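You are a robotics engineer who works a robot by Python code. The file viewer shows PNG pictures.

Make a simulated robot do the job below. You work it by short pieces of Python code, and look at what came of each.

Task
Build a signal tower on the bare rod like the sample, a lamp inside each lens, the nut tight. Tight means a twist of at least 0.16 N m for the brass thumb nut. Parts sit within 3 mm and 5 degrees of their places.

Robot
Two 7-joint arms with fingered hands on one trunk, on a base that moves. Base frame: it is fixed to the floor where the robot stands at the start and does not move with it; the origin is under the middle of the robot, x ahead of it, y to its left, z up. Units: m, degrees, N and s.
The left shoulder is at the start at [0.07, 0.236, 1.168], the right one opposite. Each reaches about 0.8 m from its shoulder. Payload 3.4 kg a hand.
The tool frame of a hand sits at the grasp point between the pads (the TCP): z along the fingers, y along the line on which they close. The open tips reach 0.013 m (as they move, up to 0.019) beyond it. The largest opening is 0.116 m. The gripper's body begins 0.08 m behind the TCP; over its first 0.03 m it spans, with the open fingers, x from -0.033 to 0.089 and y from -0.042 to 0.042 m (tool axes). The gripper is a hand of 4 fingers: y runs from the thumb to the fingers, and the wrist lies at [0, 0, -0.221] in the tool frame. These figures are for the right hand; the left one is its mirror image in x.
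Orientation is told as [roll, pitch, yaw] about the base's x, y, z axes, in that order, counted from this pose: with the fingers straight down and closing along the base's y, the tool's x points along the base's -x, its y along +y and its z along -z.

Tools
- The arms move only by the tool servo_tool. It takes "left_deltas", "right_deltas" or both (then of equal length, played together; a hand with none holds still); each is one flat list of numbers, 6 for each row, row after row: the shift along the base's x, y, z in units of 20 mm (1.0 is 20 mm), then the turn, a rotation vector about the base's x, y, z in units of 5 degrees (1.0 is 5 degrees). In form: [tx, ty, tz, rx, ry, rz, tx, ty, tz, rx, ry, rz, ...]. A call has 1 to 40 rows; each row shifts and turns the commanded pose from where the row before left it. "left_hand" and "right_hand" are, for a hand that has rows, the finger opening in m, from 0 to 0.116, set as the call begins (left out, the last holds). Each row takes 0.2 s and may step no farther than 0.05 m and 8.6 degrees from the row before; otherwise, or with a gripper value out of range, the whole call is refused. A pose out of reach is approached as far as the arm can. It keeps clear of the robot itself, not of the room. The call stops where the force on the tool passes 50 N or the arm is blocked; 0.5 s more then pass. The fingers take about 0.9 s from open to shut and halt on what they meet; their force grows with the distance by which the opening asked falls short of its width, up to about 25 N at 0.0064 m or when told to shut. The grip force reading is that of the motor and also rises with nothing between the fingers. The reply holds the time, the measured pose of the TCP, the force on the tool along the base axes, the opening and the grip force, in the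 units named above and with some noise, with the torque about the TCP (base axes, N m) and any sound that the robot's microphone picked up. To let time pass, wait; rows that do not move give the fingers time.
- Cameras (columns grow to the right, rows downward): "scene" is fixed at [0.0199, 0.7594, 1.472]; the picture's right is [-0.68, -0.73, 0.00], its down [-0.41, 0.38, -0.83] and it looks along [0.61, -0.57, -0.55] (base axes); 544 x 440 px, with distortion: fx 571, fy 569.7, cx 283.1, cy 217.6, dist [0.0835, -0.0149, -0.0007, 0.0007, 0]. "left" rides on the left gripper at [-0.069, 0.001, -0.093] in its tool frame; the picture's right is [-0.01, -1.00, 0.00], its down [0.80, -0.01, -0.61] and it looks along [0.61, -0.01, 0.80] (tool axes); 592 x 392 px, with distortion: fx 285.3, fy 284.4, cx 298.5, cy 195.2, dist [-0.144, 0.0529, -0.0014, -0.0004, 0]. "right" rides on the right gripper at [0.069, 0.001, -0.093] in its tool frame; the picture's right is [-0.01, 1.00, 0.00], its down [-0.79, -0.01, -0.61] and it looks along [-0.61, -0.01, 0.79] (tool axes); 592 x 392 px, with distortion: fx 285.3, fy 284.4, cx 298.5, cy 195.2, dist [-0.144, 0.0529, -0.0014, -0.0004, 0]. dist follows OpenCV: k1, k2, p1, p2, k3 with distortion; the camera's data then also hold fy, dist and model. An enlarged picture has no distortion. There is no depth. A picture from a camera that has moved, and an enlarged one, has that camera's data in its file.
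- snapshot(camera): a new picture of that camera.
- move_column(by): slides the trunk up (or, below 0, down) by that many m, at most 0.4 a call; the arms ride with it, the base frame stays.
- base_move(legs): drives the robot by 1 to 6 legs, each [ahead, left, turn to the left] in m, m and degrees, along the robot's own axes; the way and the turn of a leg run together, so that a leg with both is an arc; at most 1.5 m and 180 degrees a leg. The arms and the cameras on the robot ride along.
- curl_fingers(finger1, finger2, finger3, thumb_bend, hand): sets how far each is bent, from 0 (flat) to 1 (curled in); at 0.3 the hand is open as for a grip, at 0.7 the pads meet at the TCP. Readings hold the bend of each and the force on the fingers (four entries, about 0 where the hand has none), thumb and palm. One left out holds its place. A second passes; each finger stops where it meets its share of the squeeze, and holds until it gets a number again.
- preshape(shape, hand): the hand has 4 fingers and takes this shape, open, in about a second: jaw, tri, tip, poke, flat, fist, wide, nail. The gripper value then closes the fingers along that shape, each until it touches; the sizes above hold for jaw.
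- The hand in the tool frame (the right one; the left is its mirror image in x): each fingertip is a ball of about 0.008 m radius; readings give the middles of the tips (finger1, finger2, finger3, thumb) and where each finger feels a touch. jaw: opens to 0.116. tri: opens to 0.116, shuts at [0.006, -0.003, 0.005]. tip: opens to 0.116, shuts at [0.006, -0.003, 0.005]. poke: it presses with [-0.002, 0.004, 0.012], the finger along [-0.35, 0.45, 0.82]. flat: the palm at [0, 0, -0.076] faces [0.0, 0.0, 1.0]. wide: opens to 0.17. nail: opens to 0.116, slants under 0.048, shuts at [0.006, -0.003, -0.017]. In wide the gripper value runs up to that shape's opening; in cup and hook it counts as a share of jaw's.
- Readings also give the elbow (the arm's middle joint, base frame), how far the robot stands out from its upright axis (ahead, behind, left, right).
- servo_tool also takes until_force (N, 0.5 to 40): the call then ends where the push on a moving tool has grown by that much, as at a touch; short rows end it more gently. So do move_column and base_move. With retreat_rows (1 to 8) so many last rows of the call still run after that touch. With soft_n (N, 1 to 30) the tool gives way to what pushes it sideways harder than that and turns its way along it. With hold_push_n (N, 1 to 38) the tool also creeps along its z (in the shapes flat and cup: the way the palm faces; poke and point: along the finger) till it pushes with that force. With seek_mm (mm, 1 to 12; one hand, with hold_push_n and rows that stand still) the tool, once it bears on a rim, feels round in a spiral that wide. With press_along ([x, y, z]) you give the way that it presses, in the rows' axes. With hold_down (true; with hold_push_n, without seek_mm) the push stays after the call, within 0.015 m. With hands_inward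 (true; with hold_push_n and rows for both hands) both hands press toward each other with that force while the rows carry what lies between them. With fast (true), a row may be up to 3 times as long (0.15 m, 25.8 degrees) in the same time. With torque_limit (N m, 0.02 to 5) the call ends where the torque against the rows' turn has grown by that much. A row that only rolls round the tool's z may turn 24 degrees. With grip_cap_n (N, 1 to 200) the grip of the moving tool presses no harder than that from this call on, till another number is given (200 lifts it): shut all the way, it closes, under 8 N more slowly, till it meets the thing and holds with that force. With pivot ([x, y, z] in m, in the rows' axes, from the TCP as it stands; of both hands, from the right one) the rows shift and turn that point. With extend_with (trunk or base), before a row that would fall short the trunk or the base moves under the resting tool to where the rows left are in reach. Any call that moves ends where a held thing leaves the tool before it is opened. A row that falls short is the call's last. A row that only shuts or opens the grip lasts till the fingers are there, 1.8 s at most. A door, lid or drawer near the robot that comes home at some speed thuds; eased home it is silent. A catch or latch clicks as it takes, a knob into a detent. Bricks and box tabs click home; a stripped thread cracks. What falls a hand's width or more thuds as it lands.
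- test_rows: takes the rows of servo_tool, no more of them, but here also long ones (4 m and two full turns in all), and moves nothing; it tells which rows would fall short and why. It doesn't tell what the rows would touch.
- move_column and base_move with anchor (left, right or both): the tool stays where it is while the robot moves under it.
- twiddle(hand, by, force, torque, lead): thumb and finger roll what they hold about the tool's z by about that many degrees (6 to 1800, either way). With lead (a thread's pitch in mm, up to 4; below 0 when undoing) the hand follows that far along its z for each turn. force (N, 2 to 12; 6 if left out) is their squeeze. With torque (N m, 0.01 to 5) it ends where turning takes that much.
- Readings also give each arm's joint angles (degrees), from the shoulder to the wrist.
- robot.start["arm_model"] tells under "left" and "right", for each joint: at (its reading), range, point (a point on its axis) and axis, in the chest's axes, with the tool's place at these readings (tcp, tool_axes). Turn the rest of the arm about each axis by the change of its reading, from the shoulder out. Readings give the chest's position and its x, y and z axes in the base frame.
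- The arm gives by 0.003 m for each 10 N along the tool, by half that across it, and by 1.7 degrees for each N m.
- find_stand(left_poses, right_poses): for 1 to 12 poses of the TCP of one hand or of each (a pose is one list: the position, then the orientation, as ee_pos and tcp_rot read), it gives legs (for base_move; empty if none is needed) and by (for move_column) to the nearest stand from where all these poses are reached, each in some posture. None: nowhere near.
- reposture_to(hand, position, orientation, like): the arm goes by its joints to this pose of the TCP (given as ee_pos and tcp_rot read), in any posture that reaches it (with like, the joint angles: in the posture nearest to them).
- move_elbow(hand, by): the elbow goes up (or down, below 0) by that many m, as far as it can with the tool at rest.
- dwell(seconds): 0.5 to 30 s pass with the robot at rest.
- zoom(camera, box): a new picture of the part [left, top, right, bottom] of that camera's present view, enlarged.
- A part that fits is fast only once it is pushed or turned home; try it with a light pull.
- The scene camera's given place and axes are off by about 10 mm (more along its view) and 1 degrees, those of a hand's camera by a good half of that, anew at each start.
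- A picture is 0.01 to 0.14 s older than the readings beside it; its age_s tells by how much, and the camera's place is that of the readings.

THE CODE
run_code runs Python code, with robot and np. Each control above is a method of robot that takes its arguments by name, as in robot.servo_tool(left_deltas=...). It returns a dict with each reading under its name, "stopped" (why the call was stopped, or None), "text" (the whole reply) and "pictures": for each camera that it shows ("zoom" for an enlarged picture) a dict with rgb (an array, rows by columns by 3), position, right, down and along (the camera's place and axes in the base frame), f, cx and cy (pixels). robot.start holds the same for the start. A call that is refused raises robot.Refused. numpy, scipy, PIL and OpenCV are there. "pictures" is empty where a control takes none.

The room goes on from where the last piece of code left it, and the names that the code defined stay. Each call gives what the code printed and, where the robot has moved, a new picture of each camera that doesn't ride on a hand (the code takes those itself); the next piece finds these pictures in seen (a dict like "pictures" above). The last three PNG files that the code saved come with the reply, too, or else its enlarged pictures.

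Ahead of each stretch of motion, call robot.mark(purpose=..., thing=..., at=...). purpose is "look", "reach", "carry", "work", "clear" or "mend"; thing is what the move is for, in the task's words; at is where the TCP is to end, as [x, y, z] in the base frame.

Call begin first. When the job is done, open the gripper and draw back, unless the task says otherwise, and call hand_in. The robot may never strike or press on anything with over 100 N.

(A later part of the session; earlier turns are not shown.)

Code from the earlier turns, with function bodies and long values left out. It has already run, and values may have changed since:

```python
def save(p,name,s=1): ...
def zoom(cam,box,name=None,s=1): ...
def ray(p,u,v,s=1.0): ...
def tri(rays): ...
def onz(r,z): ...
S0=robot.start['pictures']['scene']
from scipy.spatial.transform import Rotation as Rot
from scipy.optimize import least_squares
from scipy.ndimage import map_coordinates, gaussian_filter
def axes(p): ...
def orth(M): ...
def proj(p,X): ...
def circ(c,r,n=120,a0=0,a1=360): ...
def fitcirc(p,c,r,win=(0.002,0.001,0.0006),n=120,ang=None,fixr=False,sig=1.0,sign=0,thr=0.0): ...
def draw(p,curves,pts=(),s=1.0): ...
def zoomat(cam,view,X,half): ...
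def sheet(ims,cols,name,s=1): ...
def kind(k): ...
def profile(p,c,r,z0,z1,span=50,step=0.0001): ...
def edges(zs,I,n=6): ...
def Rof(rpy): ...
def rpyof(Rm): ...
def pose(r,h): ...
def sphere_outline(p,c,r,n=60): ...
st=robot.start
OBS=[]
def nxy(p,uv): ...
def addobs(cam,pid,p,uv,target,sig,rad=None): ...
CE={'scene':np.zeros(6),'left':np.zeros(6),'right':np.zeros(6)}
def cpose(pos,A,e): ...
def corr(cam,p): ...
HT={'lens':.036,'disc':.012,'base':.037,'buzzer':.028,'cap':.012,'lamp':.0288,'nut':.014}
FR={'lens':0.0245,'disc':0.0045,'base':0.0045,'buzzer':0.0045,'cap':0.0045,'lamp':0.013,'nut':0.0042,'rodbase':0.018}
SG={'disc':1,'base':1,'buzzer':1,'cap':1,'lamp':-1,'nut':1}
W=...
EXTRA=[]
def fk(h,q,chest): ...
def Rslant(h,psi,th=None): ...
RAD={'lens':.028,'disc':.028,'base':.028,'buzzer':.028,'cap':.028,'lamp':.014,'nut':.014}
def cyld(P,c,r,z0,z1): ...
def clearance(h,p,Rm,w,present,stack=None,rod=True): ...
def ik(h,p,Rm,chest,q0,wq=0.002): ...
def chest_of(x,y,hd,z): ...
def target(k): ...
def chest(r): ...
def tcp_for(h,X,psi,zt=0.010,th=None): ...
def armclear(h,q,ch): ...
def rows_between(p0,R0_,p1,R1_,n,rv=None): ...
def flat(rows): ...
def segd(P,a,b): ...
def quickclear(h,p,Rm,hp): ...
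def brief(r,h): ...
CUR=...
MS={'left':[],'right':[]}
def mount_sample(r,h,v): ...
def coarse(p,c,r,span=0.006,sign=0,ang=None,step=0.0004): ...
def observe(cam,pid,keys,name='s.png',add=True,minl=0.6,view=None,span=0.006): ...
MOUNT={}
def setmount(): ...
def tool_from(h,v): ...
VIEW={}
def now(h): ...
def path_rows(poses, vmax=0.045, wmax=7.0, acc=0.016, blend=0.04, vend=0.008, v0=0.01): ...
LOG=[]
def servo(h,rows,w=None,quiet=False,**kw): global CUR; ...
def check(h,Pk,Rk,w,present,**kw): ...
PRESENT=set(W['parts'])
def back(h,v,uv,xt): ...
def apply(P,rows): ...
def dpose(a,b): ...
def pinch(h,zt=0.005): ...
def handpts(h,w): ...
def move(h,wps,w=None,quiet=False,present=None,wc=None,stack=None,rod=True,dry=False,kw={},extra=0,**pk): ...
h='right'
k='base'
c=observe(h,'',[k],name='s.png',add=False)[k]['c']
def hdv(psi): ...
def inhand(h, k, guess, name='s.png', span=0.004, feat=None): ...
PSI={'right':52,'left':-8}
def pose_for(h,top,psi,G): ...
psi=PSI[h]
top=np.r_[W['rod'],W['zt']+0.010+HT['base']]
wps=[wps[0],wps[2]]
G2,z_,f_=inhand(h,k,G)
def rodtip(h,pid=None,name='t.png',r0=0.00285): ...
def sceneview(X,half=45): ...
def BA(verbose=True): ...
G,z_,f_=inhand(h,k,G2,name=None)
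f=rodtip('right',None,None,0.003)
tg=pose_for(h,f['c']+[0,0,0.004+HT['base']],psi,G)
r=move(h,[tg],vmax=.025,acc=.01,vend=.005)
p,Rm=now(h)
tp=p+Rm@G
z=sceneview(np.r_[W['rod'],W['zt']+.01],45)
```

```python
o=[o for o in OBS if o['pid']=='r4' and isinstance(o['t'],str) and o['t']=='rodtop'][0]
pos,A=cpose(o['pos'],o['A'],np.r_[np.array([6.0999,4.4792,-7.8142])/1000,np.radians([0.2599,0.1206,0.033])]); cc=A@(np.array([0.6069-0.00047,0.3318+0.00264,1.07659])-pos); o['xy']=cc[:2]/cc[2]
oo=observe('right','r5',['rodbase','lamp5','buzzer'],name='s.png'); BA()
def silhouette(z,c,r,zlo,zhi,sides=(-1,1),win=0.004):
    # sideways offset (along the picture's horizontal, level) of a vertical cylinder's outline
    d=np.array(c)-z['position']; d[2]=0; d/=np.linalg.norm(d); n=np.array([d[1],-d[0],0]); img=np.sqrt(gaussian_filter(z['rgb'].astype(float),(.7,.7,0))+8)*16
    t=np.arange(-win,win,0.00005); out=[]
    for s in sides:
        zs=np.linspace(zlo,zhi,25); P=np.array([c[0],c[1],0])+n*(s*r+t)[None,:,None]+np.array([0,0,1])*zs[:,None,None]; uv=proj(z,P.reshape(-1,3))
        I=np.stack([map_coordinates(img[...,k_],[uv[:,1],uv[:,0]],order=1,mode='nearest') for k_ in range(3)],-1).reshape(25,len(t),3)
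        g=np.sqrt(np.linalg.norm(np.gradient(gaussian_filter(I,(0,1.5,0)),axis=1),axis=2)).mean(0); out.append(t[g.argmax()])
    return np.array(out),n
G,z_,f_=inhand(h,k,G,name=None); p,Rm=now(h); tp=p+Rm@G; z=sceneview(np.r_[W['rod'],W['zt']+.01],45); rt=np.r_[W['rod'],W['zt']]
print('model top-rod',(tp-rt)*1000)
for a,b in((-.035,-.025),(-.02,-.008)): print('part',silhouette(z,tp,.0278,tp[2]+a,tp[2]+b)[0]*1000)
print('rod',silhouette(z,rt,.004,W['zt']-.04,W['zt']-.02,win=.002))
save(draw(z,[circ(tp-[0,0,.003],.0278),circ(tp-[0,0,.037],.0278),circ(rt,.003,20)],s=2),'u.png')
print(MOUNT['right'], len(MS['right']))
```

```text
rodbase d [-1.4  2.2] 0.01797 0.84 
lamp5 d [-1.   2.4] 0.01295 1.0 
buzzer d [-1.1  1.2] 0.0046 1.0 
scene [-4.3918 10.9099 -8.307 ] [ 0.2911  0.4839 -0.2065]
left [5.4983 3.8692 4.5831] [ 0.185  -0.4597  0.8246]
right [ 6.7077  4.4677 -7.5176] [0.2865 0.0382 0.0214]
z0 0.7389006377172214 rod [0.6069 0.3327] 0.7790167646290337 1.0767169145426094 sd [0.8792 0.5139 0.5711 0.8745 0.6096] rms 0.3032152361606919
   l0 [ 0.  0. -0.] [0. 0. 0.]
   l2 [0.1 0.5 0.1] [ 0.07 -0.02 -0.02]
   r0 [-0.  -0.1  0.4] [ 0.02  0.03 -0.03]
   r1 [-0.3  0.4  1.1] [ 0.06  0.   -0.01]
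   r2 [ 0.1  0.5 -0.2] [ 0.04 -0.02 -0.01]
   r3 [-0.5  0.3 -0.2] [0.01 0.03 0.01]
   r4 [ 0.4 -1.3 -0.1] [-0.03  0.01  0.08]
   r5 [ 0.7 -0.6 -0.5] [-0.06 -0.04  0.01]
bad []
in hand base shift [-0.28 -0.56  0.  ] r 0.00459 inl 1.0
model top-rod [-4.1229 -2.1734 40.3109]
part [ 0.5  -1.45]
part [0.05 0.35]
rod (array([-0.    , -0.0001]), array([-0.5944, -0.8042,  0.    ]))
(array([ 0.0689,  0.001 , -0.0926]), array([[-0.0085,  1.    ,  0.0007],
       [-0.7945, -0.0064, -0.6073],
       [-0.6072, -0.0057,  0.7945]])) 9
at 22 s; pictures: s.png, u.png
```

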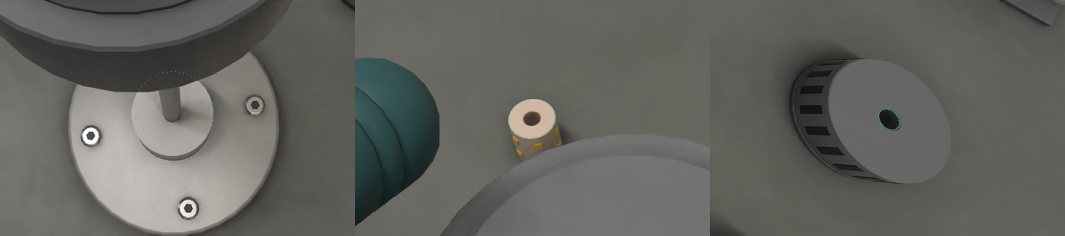

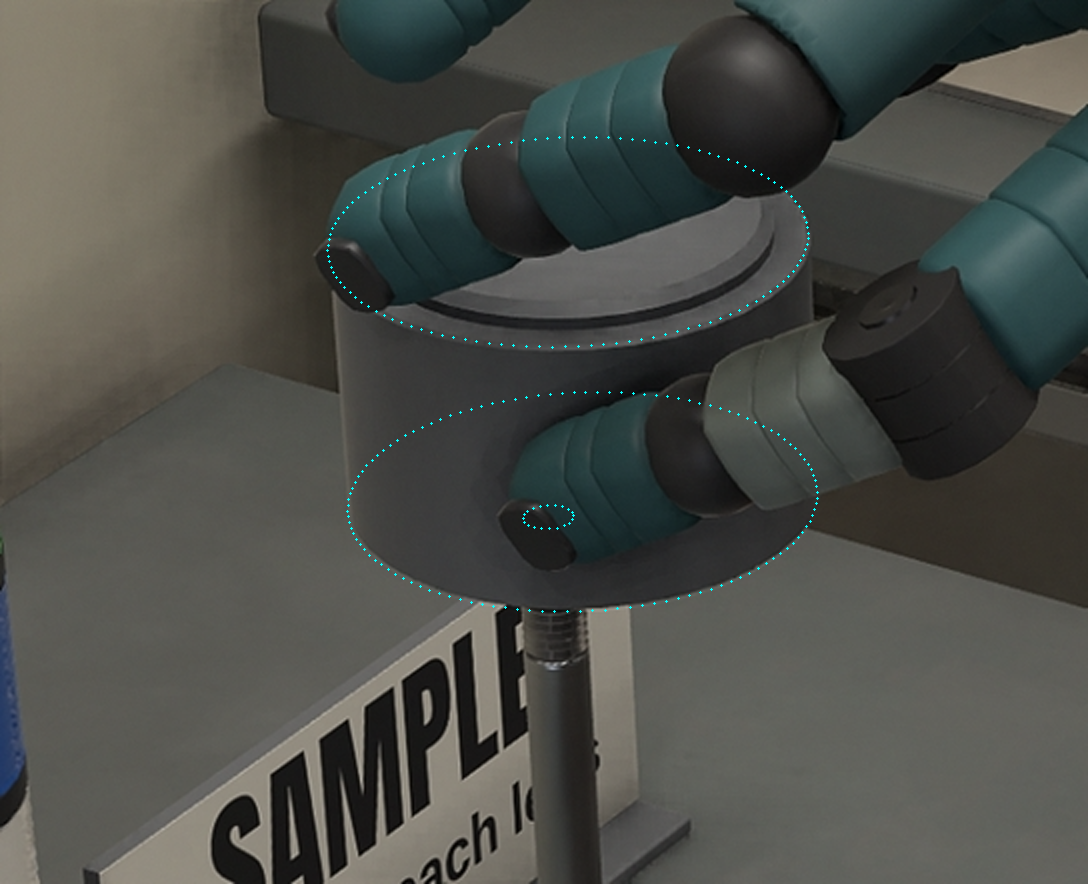

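```python
p0,R0_=now(h); d=np.array([0.0034,0.0029,-0.001])
r=servo(h,[np.r_[d/0.02,0,0,0]]); p,Rm=now(h); print('moved',dpose((p,Rm),(p0,R0_)))
tp=p+Rm@G; z=sceneview(np.r_[W['rod'],W['zt']+.01],45); print('model top-rod',(tp-rt)*1000)
print('part',silhouette(z,np.r_[W['rod'],0],.0278,tp[2]-.02,tp[2]-.008)[0]*1000,silhouette(z,np.r_[W['rod'],0],.0278,tp[2]-.035,tp[2]-.028)[0]*1000)
oo=observe('right','',['rodbase','lamp5','buzzer'],name=None,add=False)
save(draw(z,[circ(tp-[0,0,.003],.0278),circ(tp-[0,0,.037],.0278),circ(rt,.003,20)],s=2),'u.png')
```

```text
t 22.9 stop None right [0.6108, 0.3351, 1.1152] [-0.3, 59.8, -128.1] F [-0.3, 0.6, -0.8] w 0.0446 gf 0.1 [0.0, 19.5, 19.5, 0.0, 0.1, 0.0] q [63.7, 15.8, -54.6, 115.6, 32.4, -80.8, 131.1] chest z 1.1672
   >> right joints allow a turn about the tool's z of: [70.0, -360.0]
moved (array([3.57, 3.05, 0.41]), array([-0.14,  0.01,  0.02]))
model top-rod [-0.5483  0.8783 40.727 ]
part [-0.25  0.15] [ 0.2  -1.15]
rodbase d [-0.7  0.3] 0.01806 0.88 
lamp5 d [-0.3  0.8] 0.01302 1.0 
buzzer d [ 0.1 -0.9] 0.00462 1.0
at 23 s; pictures: scene, u.png
```

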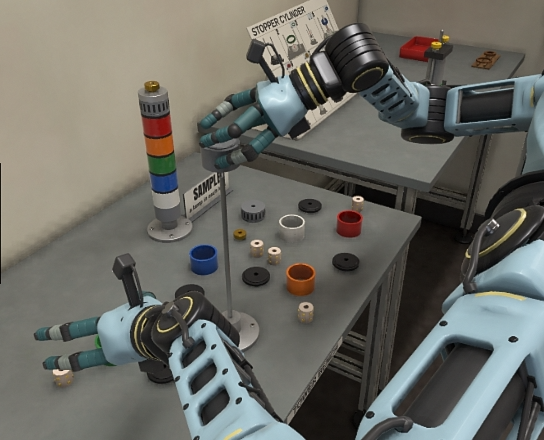

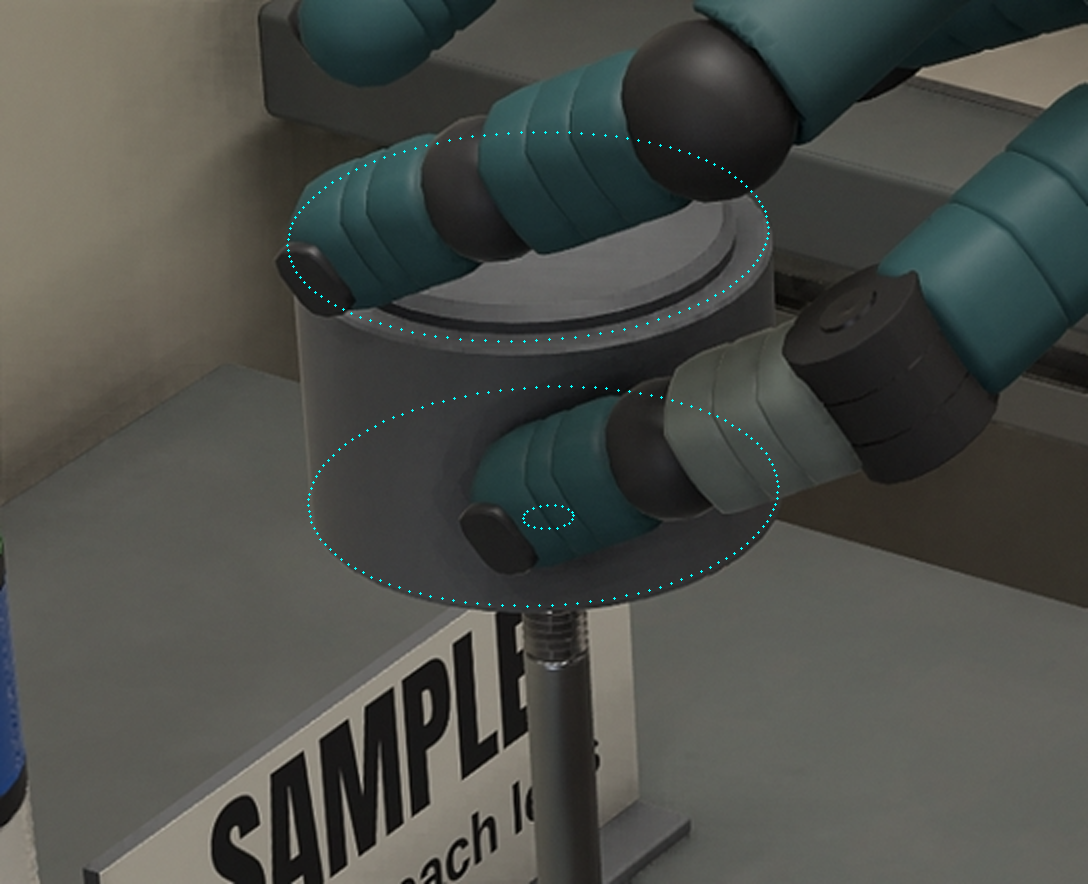

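```python
TRK={}   # commanded pose (summed rows) and the readings' offsets from it
def anchor(h):
    TRK[h]=dict(cmd=now(h),off=[]); note_reading(h)
def note_reading(h):
    c=TRK[h]['cmd']
    for P in(tool_from(h,VIEW[h]),pose(CUR,h)): TRK[h]['off'].append(np.r_[P[0]-c[0],Rot.from_matrix(P[1]@c[1].T).as_rotvec()])
def est(h,n=16):
    c=TRK[h]['cmd']; e=np.mean(TRK[h]['off'][-n:],0); return c[0]+e[:3],Rot.from_rotvec(e[3:]).as_matrix()@c[1]
def servo(h,rows,w=None,quiet=False,**kw):
    global CUR
    a={h+'_deltas':flat(rows)}
    if w is not None: a[h+'_hand']=float(w)
    CUR=robot.servo_tool(**a,**kw); LOG.append(CUR)
    if not quiet: brief(CUR,h)
    now(h); mount_sample(CUR,h,VIEW[h])
    if CUR['stopped'] or 'hold_push_n' in kw or 'soft_n' in kw: anchor(h)
    else:
        TRK[h]['cmd']=apply(TRK[h]['cmd'],rows); note_reading(h)
        if not quiet: print('   cam-cmd',np.round(TRK[h]['off'][-2][:3]*1000,1),'read-cmd',np.round(TRK[h]['off'][-1][:3]*1000,1),'rot',np.round(np.degrees(TRK[h]['off'][-2][3:]),2))
    return CUR
def brief(r,h):
    print('t',r['time_s'],'stop',r['stopped'],h,r[h+'_ee_pos'],'F',r.get(h+'_mean force',r[h+'_wrist_force']),'T',r[h+'_wrist_torque'],'w',r[h+'_width'],r[h+'_finger forces'][:4],'q',[int(x) for x in r[h+'_joint angles']],'cz',r['chest position'][2])
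    for ln in r['text'].split('\n'):
        if not ln.startswith(('left_','right_','time_s','trunk travel','robot x','stands out','chest ','right joints allow','left joints allow')): print('   >>',ln)
anchor('right'); anchor('left')
def down(d,step=0.005): 
    n=int(np.ceil(abs(d)/step-1e-6)); return [[0,0,-d/n/0.02,0,0,0]]*n
r=servo(h,down(0.010,0.002)+down(0.035)+[[0]*6]*2,until_force=4)
G3,z_,f_=inhand(h,k,G,name='s.png')
```

```text
t 25.8 stop None right [0.611, 0.3366, 1.0729] F [-0.07, -0.01, -0.45] T [-0.03, 0.01, -0.03] w 0.0446 [0.0, 21.9, 21.6, 0.0] q [58, 17, -57, 116, 27, -76, 131] cz 1.1672
   cam-cmd [ 2.3  0.8 -0.6] read-cmd [ 2.2 -0.3  1. ] rot [ 0.05 -0.07  0.03]
in hand base shift [-0.14  0.02  0.  ] r 0.00472 inl 0.95
at 26 s; pictures: scene, s.png
```

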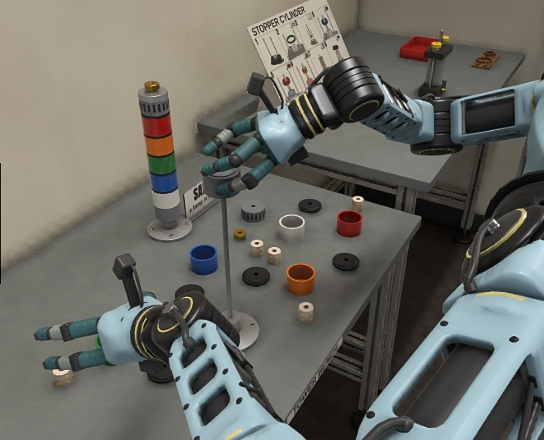

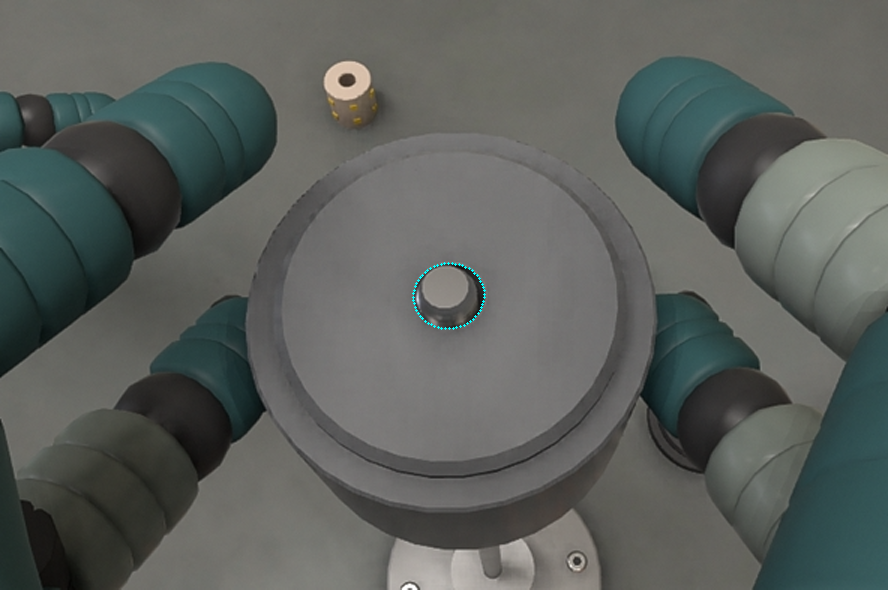

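```python
def move(h,wps,w=None,quiet=False,present=None,wc=None,stack=None,rod=True,dry=False,kw={},extra=0,start=None,**pk):
    cur=start or est(h); rows,Pk,Rk=path_rows([cur]+list(wps),**pk)
    if present is not None:
        c=check(h,Pk,Rk,wc or w or CUR[h+'_width'],present,stack=stack,rod=rod); print('rows',len(rows),'clearance',round(c[0],4),c[1])
        if c[0]<0.001 and not dry: raise RuntimeError('too close')
    if len(rows)>5 or dry:
        t=robot.test_rows(**{h+'_deltas':flat(rows)})['text']
        if not t.startswith('every row'): 
            print(t)
            if not dry: raise RuntimeError('reach')
    if dry: return rows,Pk,Rk
    return servo(h,list(rows)+[[0]*6]*extra,w,quiet,**kw)
def left_of(psi): return np.array([-np.sin(np.radians(psi)),np.cos(np.radians(psi)),0])
p,Rm=est(h)
r=move(h,[(p+0.0003*left_of(psi)+[0,0,-0.249],Rm)],present=PRESENT,vmax=.02,acc=.008,vend=.004,v0=.005,extra=2)
G3,z_,f_=inhand(h,k,G,name='s.png')
p,Rm=est(h); tp=p+Rm@G; print('top',tp); z=sceneview(np.r_[W['rod'],W['zb']+.02],45)
save(draw(z,[circ(tp-[0,0,.003],.0278),circ(tp-[0,0,.037],.0278),circ(np.r_[W['rod'],W['zb']],.018,40)],s=2),'u.png')
```

```text
rows 14 clearance 0.0167 rod
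t 29.8 stop None right [0.6095, 0.3343, 0.823] F [0.08, 1.11, -0.4] T [-0.01, 0.03, -0.02] w 0.0445 [0.0, 21.8, 23.1, 0.0] q [34, 21, -70, 98, -2, -43, 140] cz 1.1679
   cam-cmd [ 2.1 -1.4 -0.1] read-cmd [ 0.9 -2.8  0.1] rot [ 0.08 -0.05 -0.  ]
in hand base shift [-0.11  0.37  0.  ] r 0.0047 inl 0.75
top [0.6077 0.3329 0.8232]
at 30 s; pictures: scene, s.png, u.png
```

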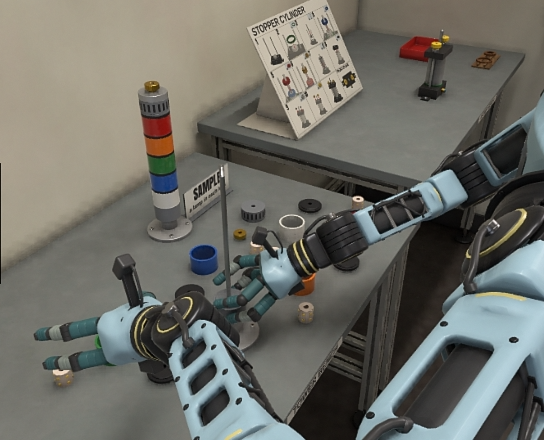

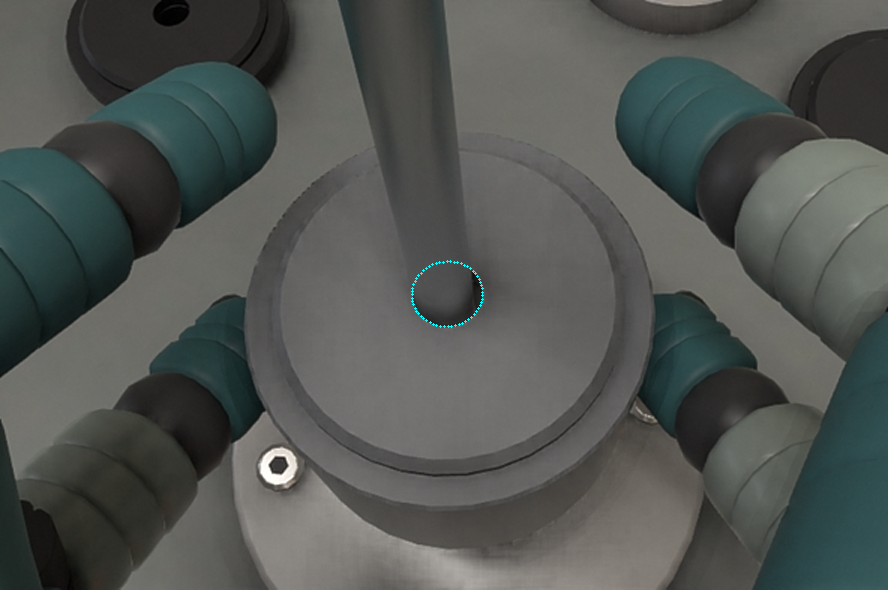

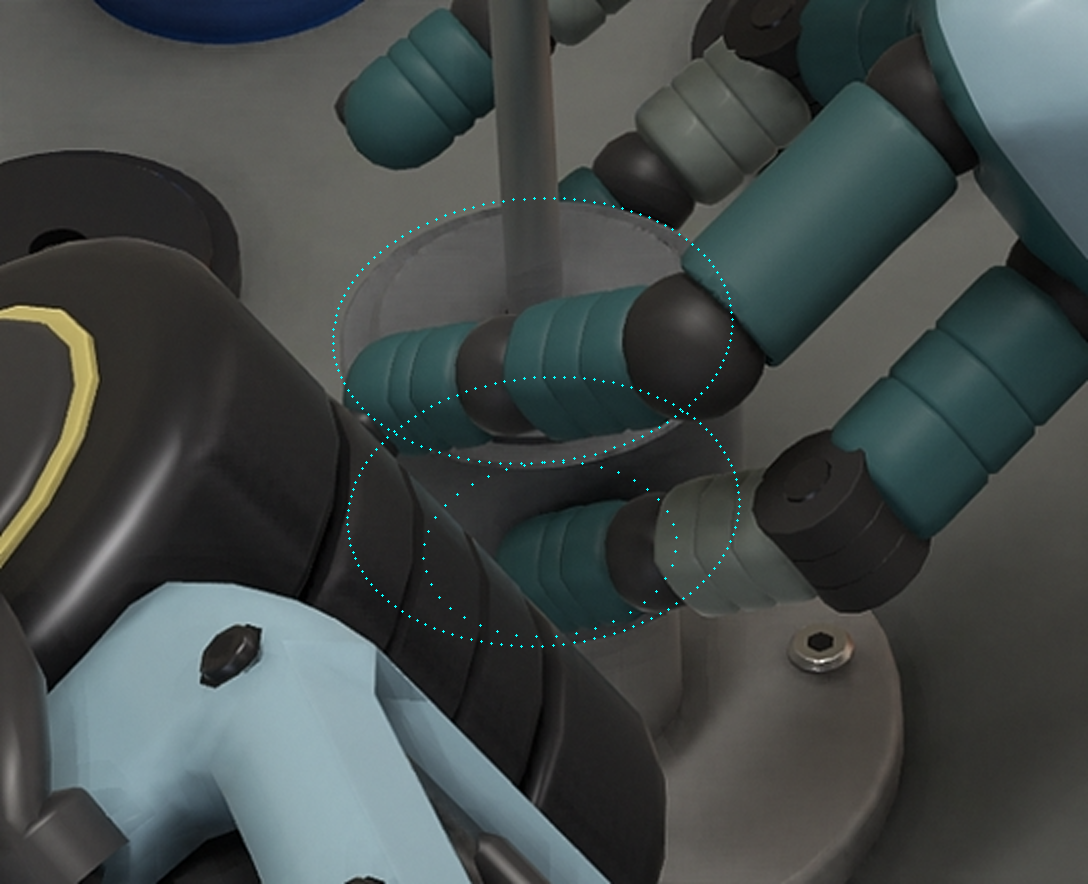

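```python
rows=[[0,0.0002/0.02,-0.002/0.02,0,0,0]]*3+down(0.004,0.001)
e0=est(h)
r=servo(h,rows+[[0]*6]*2,until_force=3); print(r['right_wrist_force'])
print('top by reading',now(h)[0]+now(h)[1]@G, pose(r,h)[0]+Rm@G,'by command',apply(e0,rows)[0]+Rm@G)
```

```text
t 31.7 stop stopped in row 7 (right hand): the force on the tool changed by as much as was asked; the commanded pose now lies on the row's line, as far along as the tool got right [0.6087, 0.3372, 0.8171] F [-0.3, -1.7, -0.3] T [0.0, -0.05, -0.03] w 0.0445 [0.0, 22.6, 22.4, 0.0] q [33, 20, -70, 96, -3, -42, 140] cz 1.1679
   >> stopped in row 7 (right hand): the force on the tool changed by as much as was asked; the commanded pose now lies on the row's line, as far along as the tool got
[-0.3, -1.7, -0.3]
top by reading [0.6083 0.3349 0.8173] [0.6062 0.3339 0.8176] by command [0.6077 0.3335 0.8132]
at 32 s; pictures: scene
```

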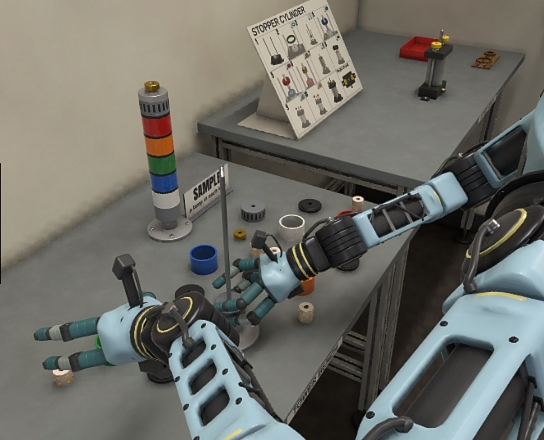

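```python
GH={'lens':.020,'disc':.0085,'base':.019,'buzzer':.015,'cap':.009,'lamp':.016}
order=[('lamp5','left'),('white','right'),('disc5','left'),('lamp4','right'),('blue','right'),('disc2','right'),('lamp1','right'),('green','left'),('disc1','right'),('lamp3','right'),('orange','right'),('disc3','right'),('lamp2','right'),('red','right'),('disc4','right'),('buzzer','right'),('cap','left')]
present=set(PRESENT)
for k_,h_ in order:
    present.discard(k_); row=[]
    for ps in (range(-20,91,10) if h_=='right' else range(-60,51,10)):
        X=np.r_[W['parts'][k_],W['z0']+GH[kind(k_)]]; d,o=clearance(h_,*tcp_for(h_,X,ps),2*RAD[kind(k_)]+.018,present,stack=0.95)
        row.append(f'{ps}:{d*1000:.0f}')
    print(k_,h_,' '.join(row))
for k_,h_ in[('disc4','left'),('cap','right')]:
    X=np.r_[W['parts'][k_],W['z0']+GH[kind(k_)]]
    print(k_,h_,[(ps,round(clearance(h_,*tcp_for(h_,X,ps),.074,{'cap'} if k_=='disc4' else set(),stack=1.05)[0]*1000)) for ps in (range(50,111,10) if h_=='right' else range(-80,-30,10))])
```

```text
lamp5 left -60:24 -50:20 -40:18 -30:18 -20:19 -10:17 0:11 10:4 20:-5 30:-11 40:-11 50:-9
white right -20:15 -10:14 0:18 10:22 20:21 30:18 40:8 50:5 60:5 70:8 80:18 90:21
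disc5 left -60:14 -50:13 -40:13 -30:16 -20:21 -10:27 0:22 10:17 20:13 30:10 40:10 50:7
lamp4 right -20:32 -10:28 0:24 10:22 20:21 30:21 40:22 50:16 60:8 70:-1 80:-8 90:-9
blue right -20:-59 -10:-27 0:7 10:14 20:13 30:14 40:15 50:17 60:12 70:12 80:13 90:20
disc2 right -20:24 -10:32 0:35 10:36 20:36 30:38 40:37 50:29 60:21 70:16 80:15 90:11
lamp1 right -20:-8 -10:-8 0:-6 10:2 20:11 30:19 40:25 50:25 60:24 70:25 80:27 90:31
green left -60:60 -50:53 -40:48 -30:42 -20:35 -10:28 0:24 10:21 20:19 30:17 40:-4 50:-37
disc1 right -20:2 -10:-5 0:-5 10:-3 20:7 30:8 40:16 50:17 60:20 70:26 80:35 90:41
lamp3 right -20:1 -10:1 0:-0 10:-1 20:-3 30:-7 40:-8 50:-6 60:2 70:3 80:-2 90:-6
orange right -20:27 -10:35 0:42 10:48 20:54 30:61 40:56 50:50 60:45 70:37 80:30 90:23
disc3 right -20:22 -10:29 0:23 10:17 20:14 30:14 40:15 50:10 60:4 70:-3 80:-9 90:-9
lamp2 right -20:46 -10:51 0:46 10:42 20:38 30:35 40:30 50:26 60:22 70:19 80:15 90:11
red right -20:143 -10:147 0:152 10:158 20:165 30:174 40:169 50:161 60:154 70:149 80:144 90:142
disc4 right -20:-32 -10:-54 0:-67 10:-47 20:-25 30:-5 40:9 50:8 60:9 70:12 80:16 90:20
buzzer right -20:16 -10:14 0:14 10:15 20:18 30:22 40:25 50:29 60:34 70:39 80:38 90:35
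cap left -60:38 -50:33 -40:27 -30:22 -20:21 -10:22 0:3 10:-20 20:-45 30:-67 40:-49 50:-24
disc4 left [(-80, 15), (-70, 11), (-60, 7), (-50, 4), (-40, 0)]
cap right [(50, -24), (60, -1), (70, 20), (80, 21), (90, 22), (100, 26), (110, 32)]
at 32 s; pictures: none, as the robot has not moved
```

```python
def servo2(rowsd,ws={},**kw):
    global CUR
    n=max(len(v) for v in rowsd.values()); a={}
    for hh,v in rowsd.items():
        a[hh+'_deltas']=flat(list(v)+[[0]*6]*(n-len(v)))
    t=robot.test_rows(**a)['text']
    if 'short' in t: print(t); raise RuntimeError('reach')
    for hh,w_ in ws.items(): a[hh+'_hand']=float(w_)
    CUR=robot.servo_tool(**a,**kw); LOG.append(CUR)
    for hh,v in rowsd.items():
        brief(CUR,hh); now(hh); mount_sample(CUR,hh,VIEW[hh])
        if CUR['stopped']: anchor(hh)
        else: TRK[hh]['cmd']=apply(TRK[hh]['cmd'],v); note_reading(hh); print('   cam-cmd',np.round(TRK[hh]['off'][-2][:3]*1000,1),'read-cmd',np.round(TRK[hh]['off'][-1][:3]*1000,1))
    return CUR
def plan_rows(h,wps,w,present,stack=None,skip=0,**pk):
    rows,Pk,Rk=path_rows([est(h)]+list(wps),**pk); c=check(h,Pk[skip:],Rk[skip:],w,present,stack=stack); print(h,'rows',len(rows),'clearance',round(c[0],4),c[1])
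    if c[0]<0.001: raise RuntimeError('too close')
    return list(rows)
def grasp_pose(h,k,psi,dz=0,backoff=0): return tcp_for(h,np.r_[W['parts'][k],W['z0']+GH[kind(k)]+dz]-backoff*hdv(psi),psi)
def OPEN(k): return 2*RAD[kind(k)]+0.018
def retreat_wps(h,k,psi):
    p,Rm=est(h); a=(p-0.07*hdv(PSI[h])+[0,0,0.022],Rm)
    return [a,grasp_pose(h,k,psi,0.065,0.015),grasp_pose(h,k,psi)]
STACK=W['zb']+0.037
rr=[[0]*6]*2+plan_rows('right',retreat_wps('right','white',18),.076,PRESENT,stack=STACK,blend=[0,.025,.04,0])
ll=plan_rows('left',[grasp_pose('left','lamp5',-12,0.05,0.015),grasp_pose('left','lamp5',-12)],.046,PRESENT,stack=STACK,vmax=.03)
robot.mark(purpose='reach',thing='white lens and first lamp',at=list(map(float,grasp_pose('right','white',18)[0])))
r=servo2({'right':rr,'left':ll},{'right':.076,'left':.046})
def grip_off(h,k,name='s.png',pid=None):
    o=observe(h,pid or '',[k],name=name,add=bool(pid),view=VIEW[h])[k]; assert o['good']; p,Rm=tool_from(h,VIEW[h]); off=o['c']-(p+Rm@pinch(h)); ps=np.degrees(np.arctan2(Rm[1,2],Rm[0,2]))
    print(h,k,'ahead %.1f left %.1f top above pinch %.1f'%(off@hdv(ps)*1000,off@left_of(ps)*1000,off[2]*1000)); return off,Rm.T@(o['c']-p)
offR,GR=grip_off('right','white','s.png','r6'); offL,GL=grip_off('left','lamp5','t.png','l6')
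save(VIEW['left'],'l.png',1.5)
```

```text
right rows 12 clearance 0.0098 rod
left rows 9 clearance 0.009 lamp5
t 36.0 stop None right [0.7606, 0.0436, 0.779] F [-0.4, 0.6, -0.1] T [-0.03, 0.01, -0.01] w 0.075 [0.0, 0.1, 0.1, 0.0] q [7, 38, -34, 99, -11, -36, 147] cz 1.1676
   cam-cmd [0.6 0.3 0.8] read-cmd [ 1.5 -1.7  1.3]
t 36.0 stop None left [0.7093, 0.5897, 0.7753] F [0.2, 0.0, 0.1] T [0.0, -0.03, 0.01] w 0.0458 [0.0, 0.1, 0.1, 0.0] q [73, 39, -124, 52, 54, 20, 133] cz 1.1676
   cam-cmd [-1.3 -0.2  1.2] read-cmd [-1.6  0.4  1.9]
white d [0.7 0.6] 0.02446 1.0 
right white ahead -1.0 left 0.1 top above pinch 15.4
lamp5 d [ 0.9 -0.3] 0.01297 0.97 
left lamp5 ahead 1.5 left -0.0 top above pinch 12.1
at 36 s; pictures: scene, s.png, t.png, l.png
```

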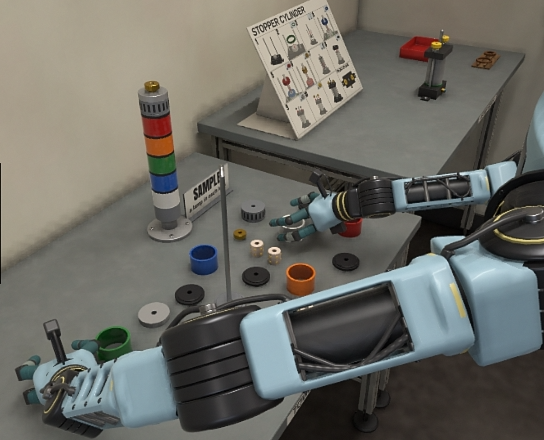

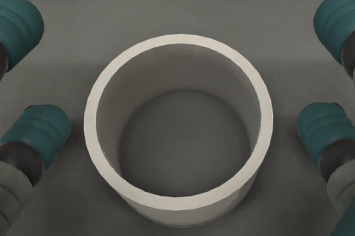

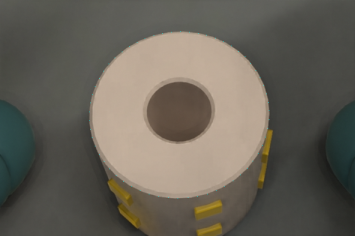

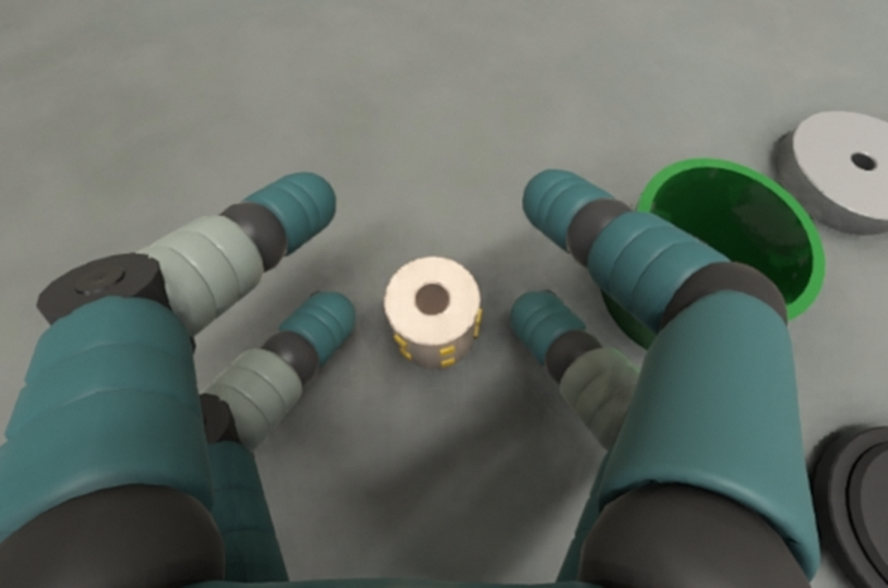

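```python
BA()
h='left'; k='lamp5'; print(CUR['left_elbow'])
for ps in(-12,0,10):
    p,Rm=est(h); top=np.r_[W['rod'],W['zt']+0.008+HT['lamp']]
    w1=[(p+[0,0,0.09],Rm),pose_for(h,top-0.05*hdv(ps),ps,GL)]
    a,Pk,Rk=path_rows([est(h)]+w1,blend=.08); b,_,_=path_rows([w1[-1],pose_for(h,top,ps,GL)]); c_,_,_=path_rows([pose_for(h,top,ps,GL),pose_for(h,np.r_[W['rod'],STACK+HT['lamp']],ps,GL)],vmax=.03)
    print(ps,len(a),check(h,Pk,Rk,.02,PRESENT-{k},stack=STACK),robot.test_rows(left_deltas=flat(list(a)+list(b)+list(c_)))['text'])
```

```text
scene [-4.5642 10.7939 -8.0552] [ 0.2962  0.4899 -0.1938]
left [5.5229 4.0737 4.5769] [ 0.2502 -0.4658  0.8335]
right [ 6.7776  4.5307 -7.5674] [0.2893 0.0354 0.0323]
z0 0.7391430540671184 rod [0.6071 0.3327] 0.7792541633573491 1.076836949527006 sd [0.7533 0.4598 0.458  0.7609 0.5861] rms 0.30033057835419913
   l0 [ 0. -0. -0.] [-0. -0. -0.]
   l2 [0.2 0.4 0.2] [ 0.07 -0.02 -0.02]
   l6 [-0.4  0.1 -0.2] [0.   0.01 0.  ]
   r0 [ 0.  -0.1  0.4] [ 0.02  0.02 -0.03]
   r1 [-0.2  0.4  1.1] [ 0.06 -0.01 -0.02]
   r2 [ 0.2  0.6 -0.1] [ 0.04 -0.03 -0.01]
   r3 [-0.5  0.4 -0.1] [0.02 0.02 0.01]
   r4 [ 0.6 -1.3 -0. ] [-0.04 -0.    0.08]
   r5 [ 0.7 -0.6 -0.5] [-0.06 -0.06  0.01]
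   r6 [-0.4 -0.4 -0.2] [-0.01  0.01 -0.  ]
bad []
[0.294, 0.5694, 1.0853]
-12 13 (np.float64(0.023800629392169287), 'rod') every row is in reach
left fingertips at the last pose, as now bent (base frame): [[0.63, 0.358, 0.867], [0.611, 0.362, 0.834], [0.597, 0.302, 0.834], [0.617, 0.298, 0.867]]
0 13 (np.float64(0.018348820560627345), 'rod') every row is in reach
left fingertips at the last pose, as now bent (base frame): [[0.623, 0.363, 0.867], [0.604, 0.363, 0.834], [0.604, 0.301, 0.834], [0.623, 0.301, 0.867]]
10 13 (np.float64(0.012725286723187752), 'rod') every row is in reach
left fingertips at the last pose, as now bent (base frame): [[0.618, 0.365, 0.867], [0.599, 0.362, 0.834], [0.609, 0.301, 0.834], [0.629, 0.304, 0.867]]
at 36 s; pictures: scene
```

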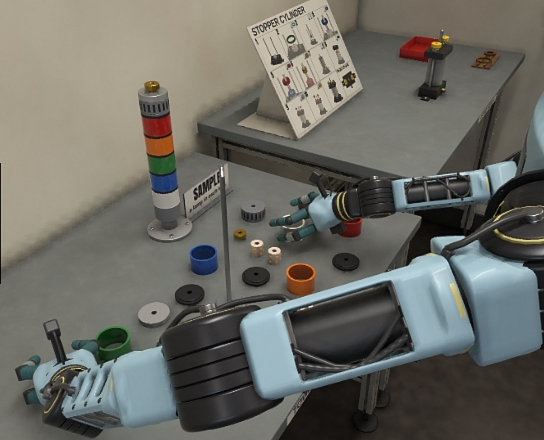

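```python
robot.mark(purpose='reach',thing='first lamp',at=list(map(float,est('left')[0])))
d=0.0012*hdv(-12)
r=servo('left',[np.r_[d/0.02,0,0,0]]+[[0]*6]*5,0.016,grip_cap_n=10); print(r['left_fingertips'],r['left_touch'] if 'left_touch' in r else None,r['left_finger_force'])
offL,GL=grip_off('left','lamp5','t.png'); save(VIEW['left'],'l.png',1.5)
```

```text
t 37.7 stop None left [0.7091, 0.5895, 0.7761] F [0.2, 0.04, 0.24] T [0.04, -0.02, -0.01] w 0.0161 [0.0, 2.7, 2.8, 0.1] q [73, 39, -124, 51, 54, 20, 134] cz 1.1676
   cam-cmd [-2.6 -0.1  0. ] read-cmd [-3.   0.5  2.7] rot [ 0.16 -0.06  0.12]
[[-0.019, 0.0163, 0.0054], [0.0187, 0.0189, 0.0047], [0.0188, -0.0195, 0.006], [-0.0198, -0.0158, 0.0053]] [None, [0.0178, 0.0131, 0.006], [0.0187, -0.0118, 0.0049], None] 0.1
lamp5 d [0.3 0.4] 0.01276 1.0 
left lamp5 ahead 1.1 left 0.6 top above pinch 13.5
at 38 s; pictures: scene, t.png, l.png
```

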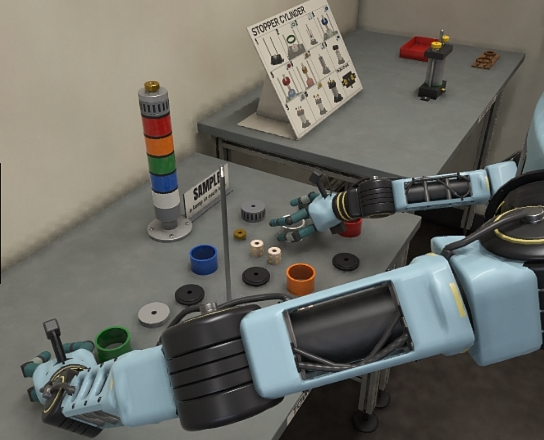

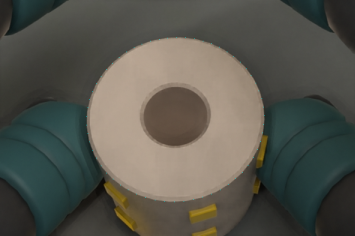

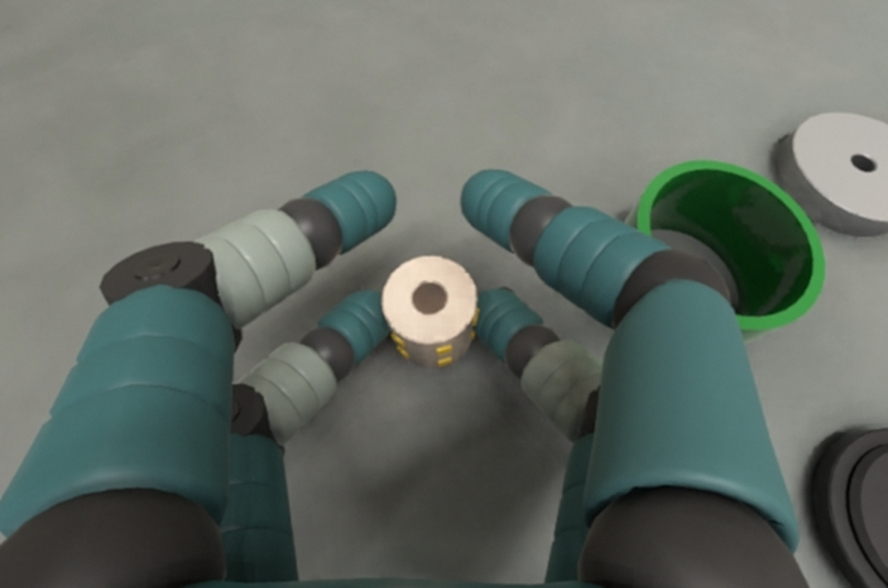

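```python
RT={'lamp':0.01295,'lens':0.02435}
def locate(h,k,guess,name='s.png',span=0.004):
    g,z,f=inhand(h,k,guess,name,span); assert f['inl']>0.55,'bad in-hand fit'
    if kind(k) in RT:
        p,Rm=tool_from(h,VIEW[h]); o=Rm.T@(z['position']-p); g2=o+(g-o)*RT[kind(k)]/f['r']; print('   depth change',round(np.linalg.norm(g2-o)*1000-np.linalg.norm(g-o)*1000,2)); g=g2
    return g
def rodtip(h,pid=None,name='t.png'):
    # flat tip (r 3 mm) and the shoulder under it (r 4 mm), scored together
    view=corr(h,VIEW[h]); c=np.r_[W['rod'],W['zt']]; z=corr(h,zoomat(h,view,c,49)); d=z['position']-c; a0=np.degrees(np.arctan2(d[1],d[0]))
    s,n=silhouette(z,c,.004,W['zt']-.014,W['zt']-.003,win=.0035); c1=c+n*s.mean() if abs(s[1]-s[0])<.001 else c
    best=None; dd=-np.r_[d[:2],0]/np.linalg.norm(d[:2])
    for t in np.arange(-.004,.0041,.0004):
        try: f=fitcirc(z,c1+t*dd,.00297,win=(0.0004,0.0003),sig=1.5,n=60)
        except Exception: continue
        sc_=f['inl']-abs(f['r']-.00297)*2000-abs((f['c']-c1)@n)*300
        uv=proj(z,np.vstack([circ(f['c'],.0005+rr,16) for rr in(0,.001,.002)])); I=map_coordinates(gaussian_filter(z['rgb'].mean(2),1.5),[uv[:,1],uv[:,0]],order=1); sc_-=I.std()/10
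        if best is None or sc_>best[0]: best=(sc_,f)
    f=best[1]; print('tip d',np.round((f['c']-c)[:2]*1000,2),round(f['r'],5),round(f['inl'],2),'score',round(best[0],2),'sil',s*1000)
    u=f['uv'].astype(int); im=draw(z,[circ(f['c'],f['r'],24),circ(f['c']-[0,0,.002],.004,24),circ(f['c']-[0,0,.018],.004,24)],s=3)
    if name: save(im[max(0,3*u[1]-250):3*u[1]+450,max(0,3*u[0]-350):3*u[0]+350],name)
    f['good']=best[0]>0.4; f['z']=z
    if pid and f['good']: addobs(h,pid,z,f['uv'],'rodtop',0.001)
    return f
h='left'; k='lamp5'; PSI['left']=psi=-5
GL=locate(h,k,GL,None); PRESENT.discard(k)
p,Rm=est(h); top=np.r_[W['rod'],W['zt']+0.008+HT['lamp']]
robot.mark(purpose='carry',thing='first lamp',at=list(map(float,pose_for(h,np.r_[W['rod'],STACK+HT['lamp']],psi,GL)[0])))
r=move(h,[(p+[0,0,0.09],Rm),pose_for(h,top-0.05*hdv(psi)+0.07*left_of(psi)-[0,0,0.01],psi,GL),pose_for(h,top-0.048*hdv(psi),psi,GL)],present=PRESENT,stack=STACK,blend=[0,.07,.07,0],extra=1)
GL=locate(h,k,GL); f=rodtip(h,'l7'); save(VIEW[h],'l.png',1.5)
```

```text
in hand lamp5 shift [-0. -0.  0.] r 0.01276 inl 1.0
   depth change 1.67
rows 13 clearance 0.0275 green
t 41.2 stop None left [0.5602, 0.3346, 1.125] F [0.1, 0.5, 0.2] T [0.01, 0.03, 0.0] w 0.0164 [0.0, 9.7, 9.7, 0.1] q [112, 59, -94, 142, 52, -65, 164] cz 1.1655
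   cam-cmd [-2.8 -1.7  3.3] read-cmd [-4.1 -1.2  5.4] rot [ 0.34  0.05 -0.07]
in hand lamp5 shift [-0.24 -0.04  0.  ] r 0.01291 inl 0.93
   depth change 0.39
tip d [ 4.05 -0.01] 0.00298 0.63 score 0.54 sil [2.45 0.75]
at 41 s; pictures: scene, s.png, t.png, l.png
```

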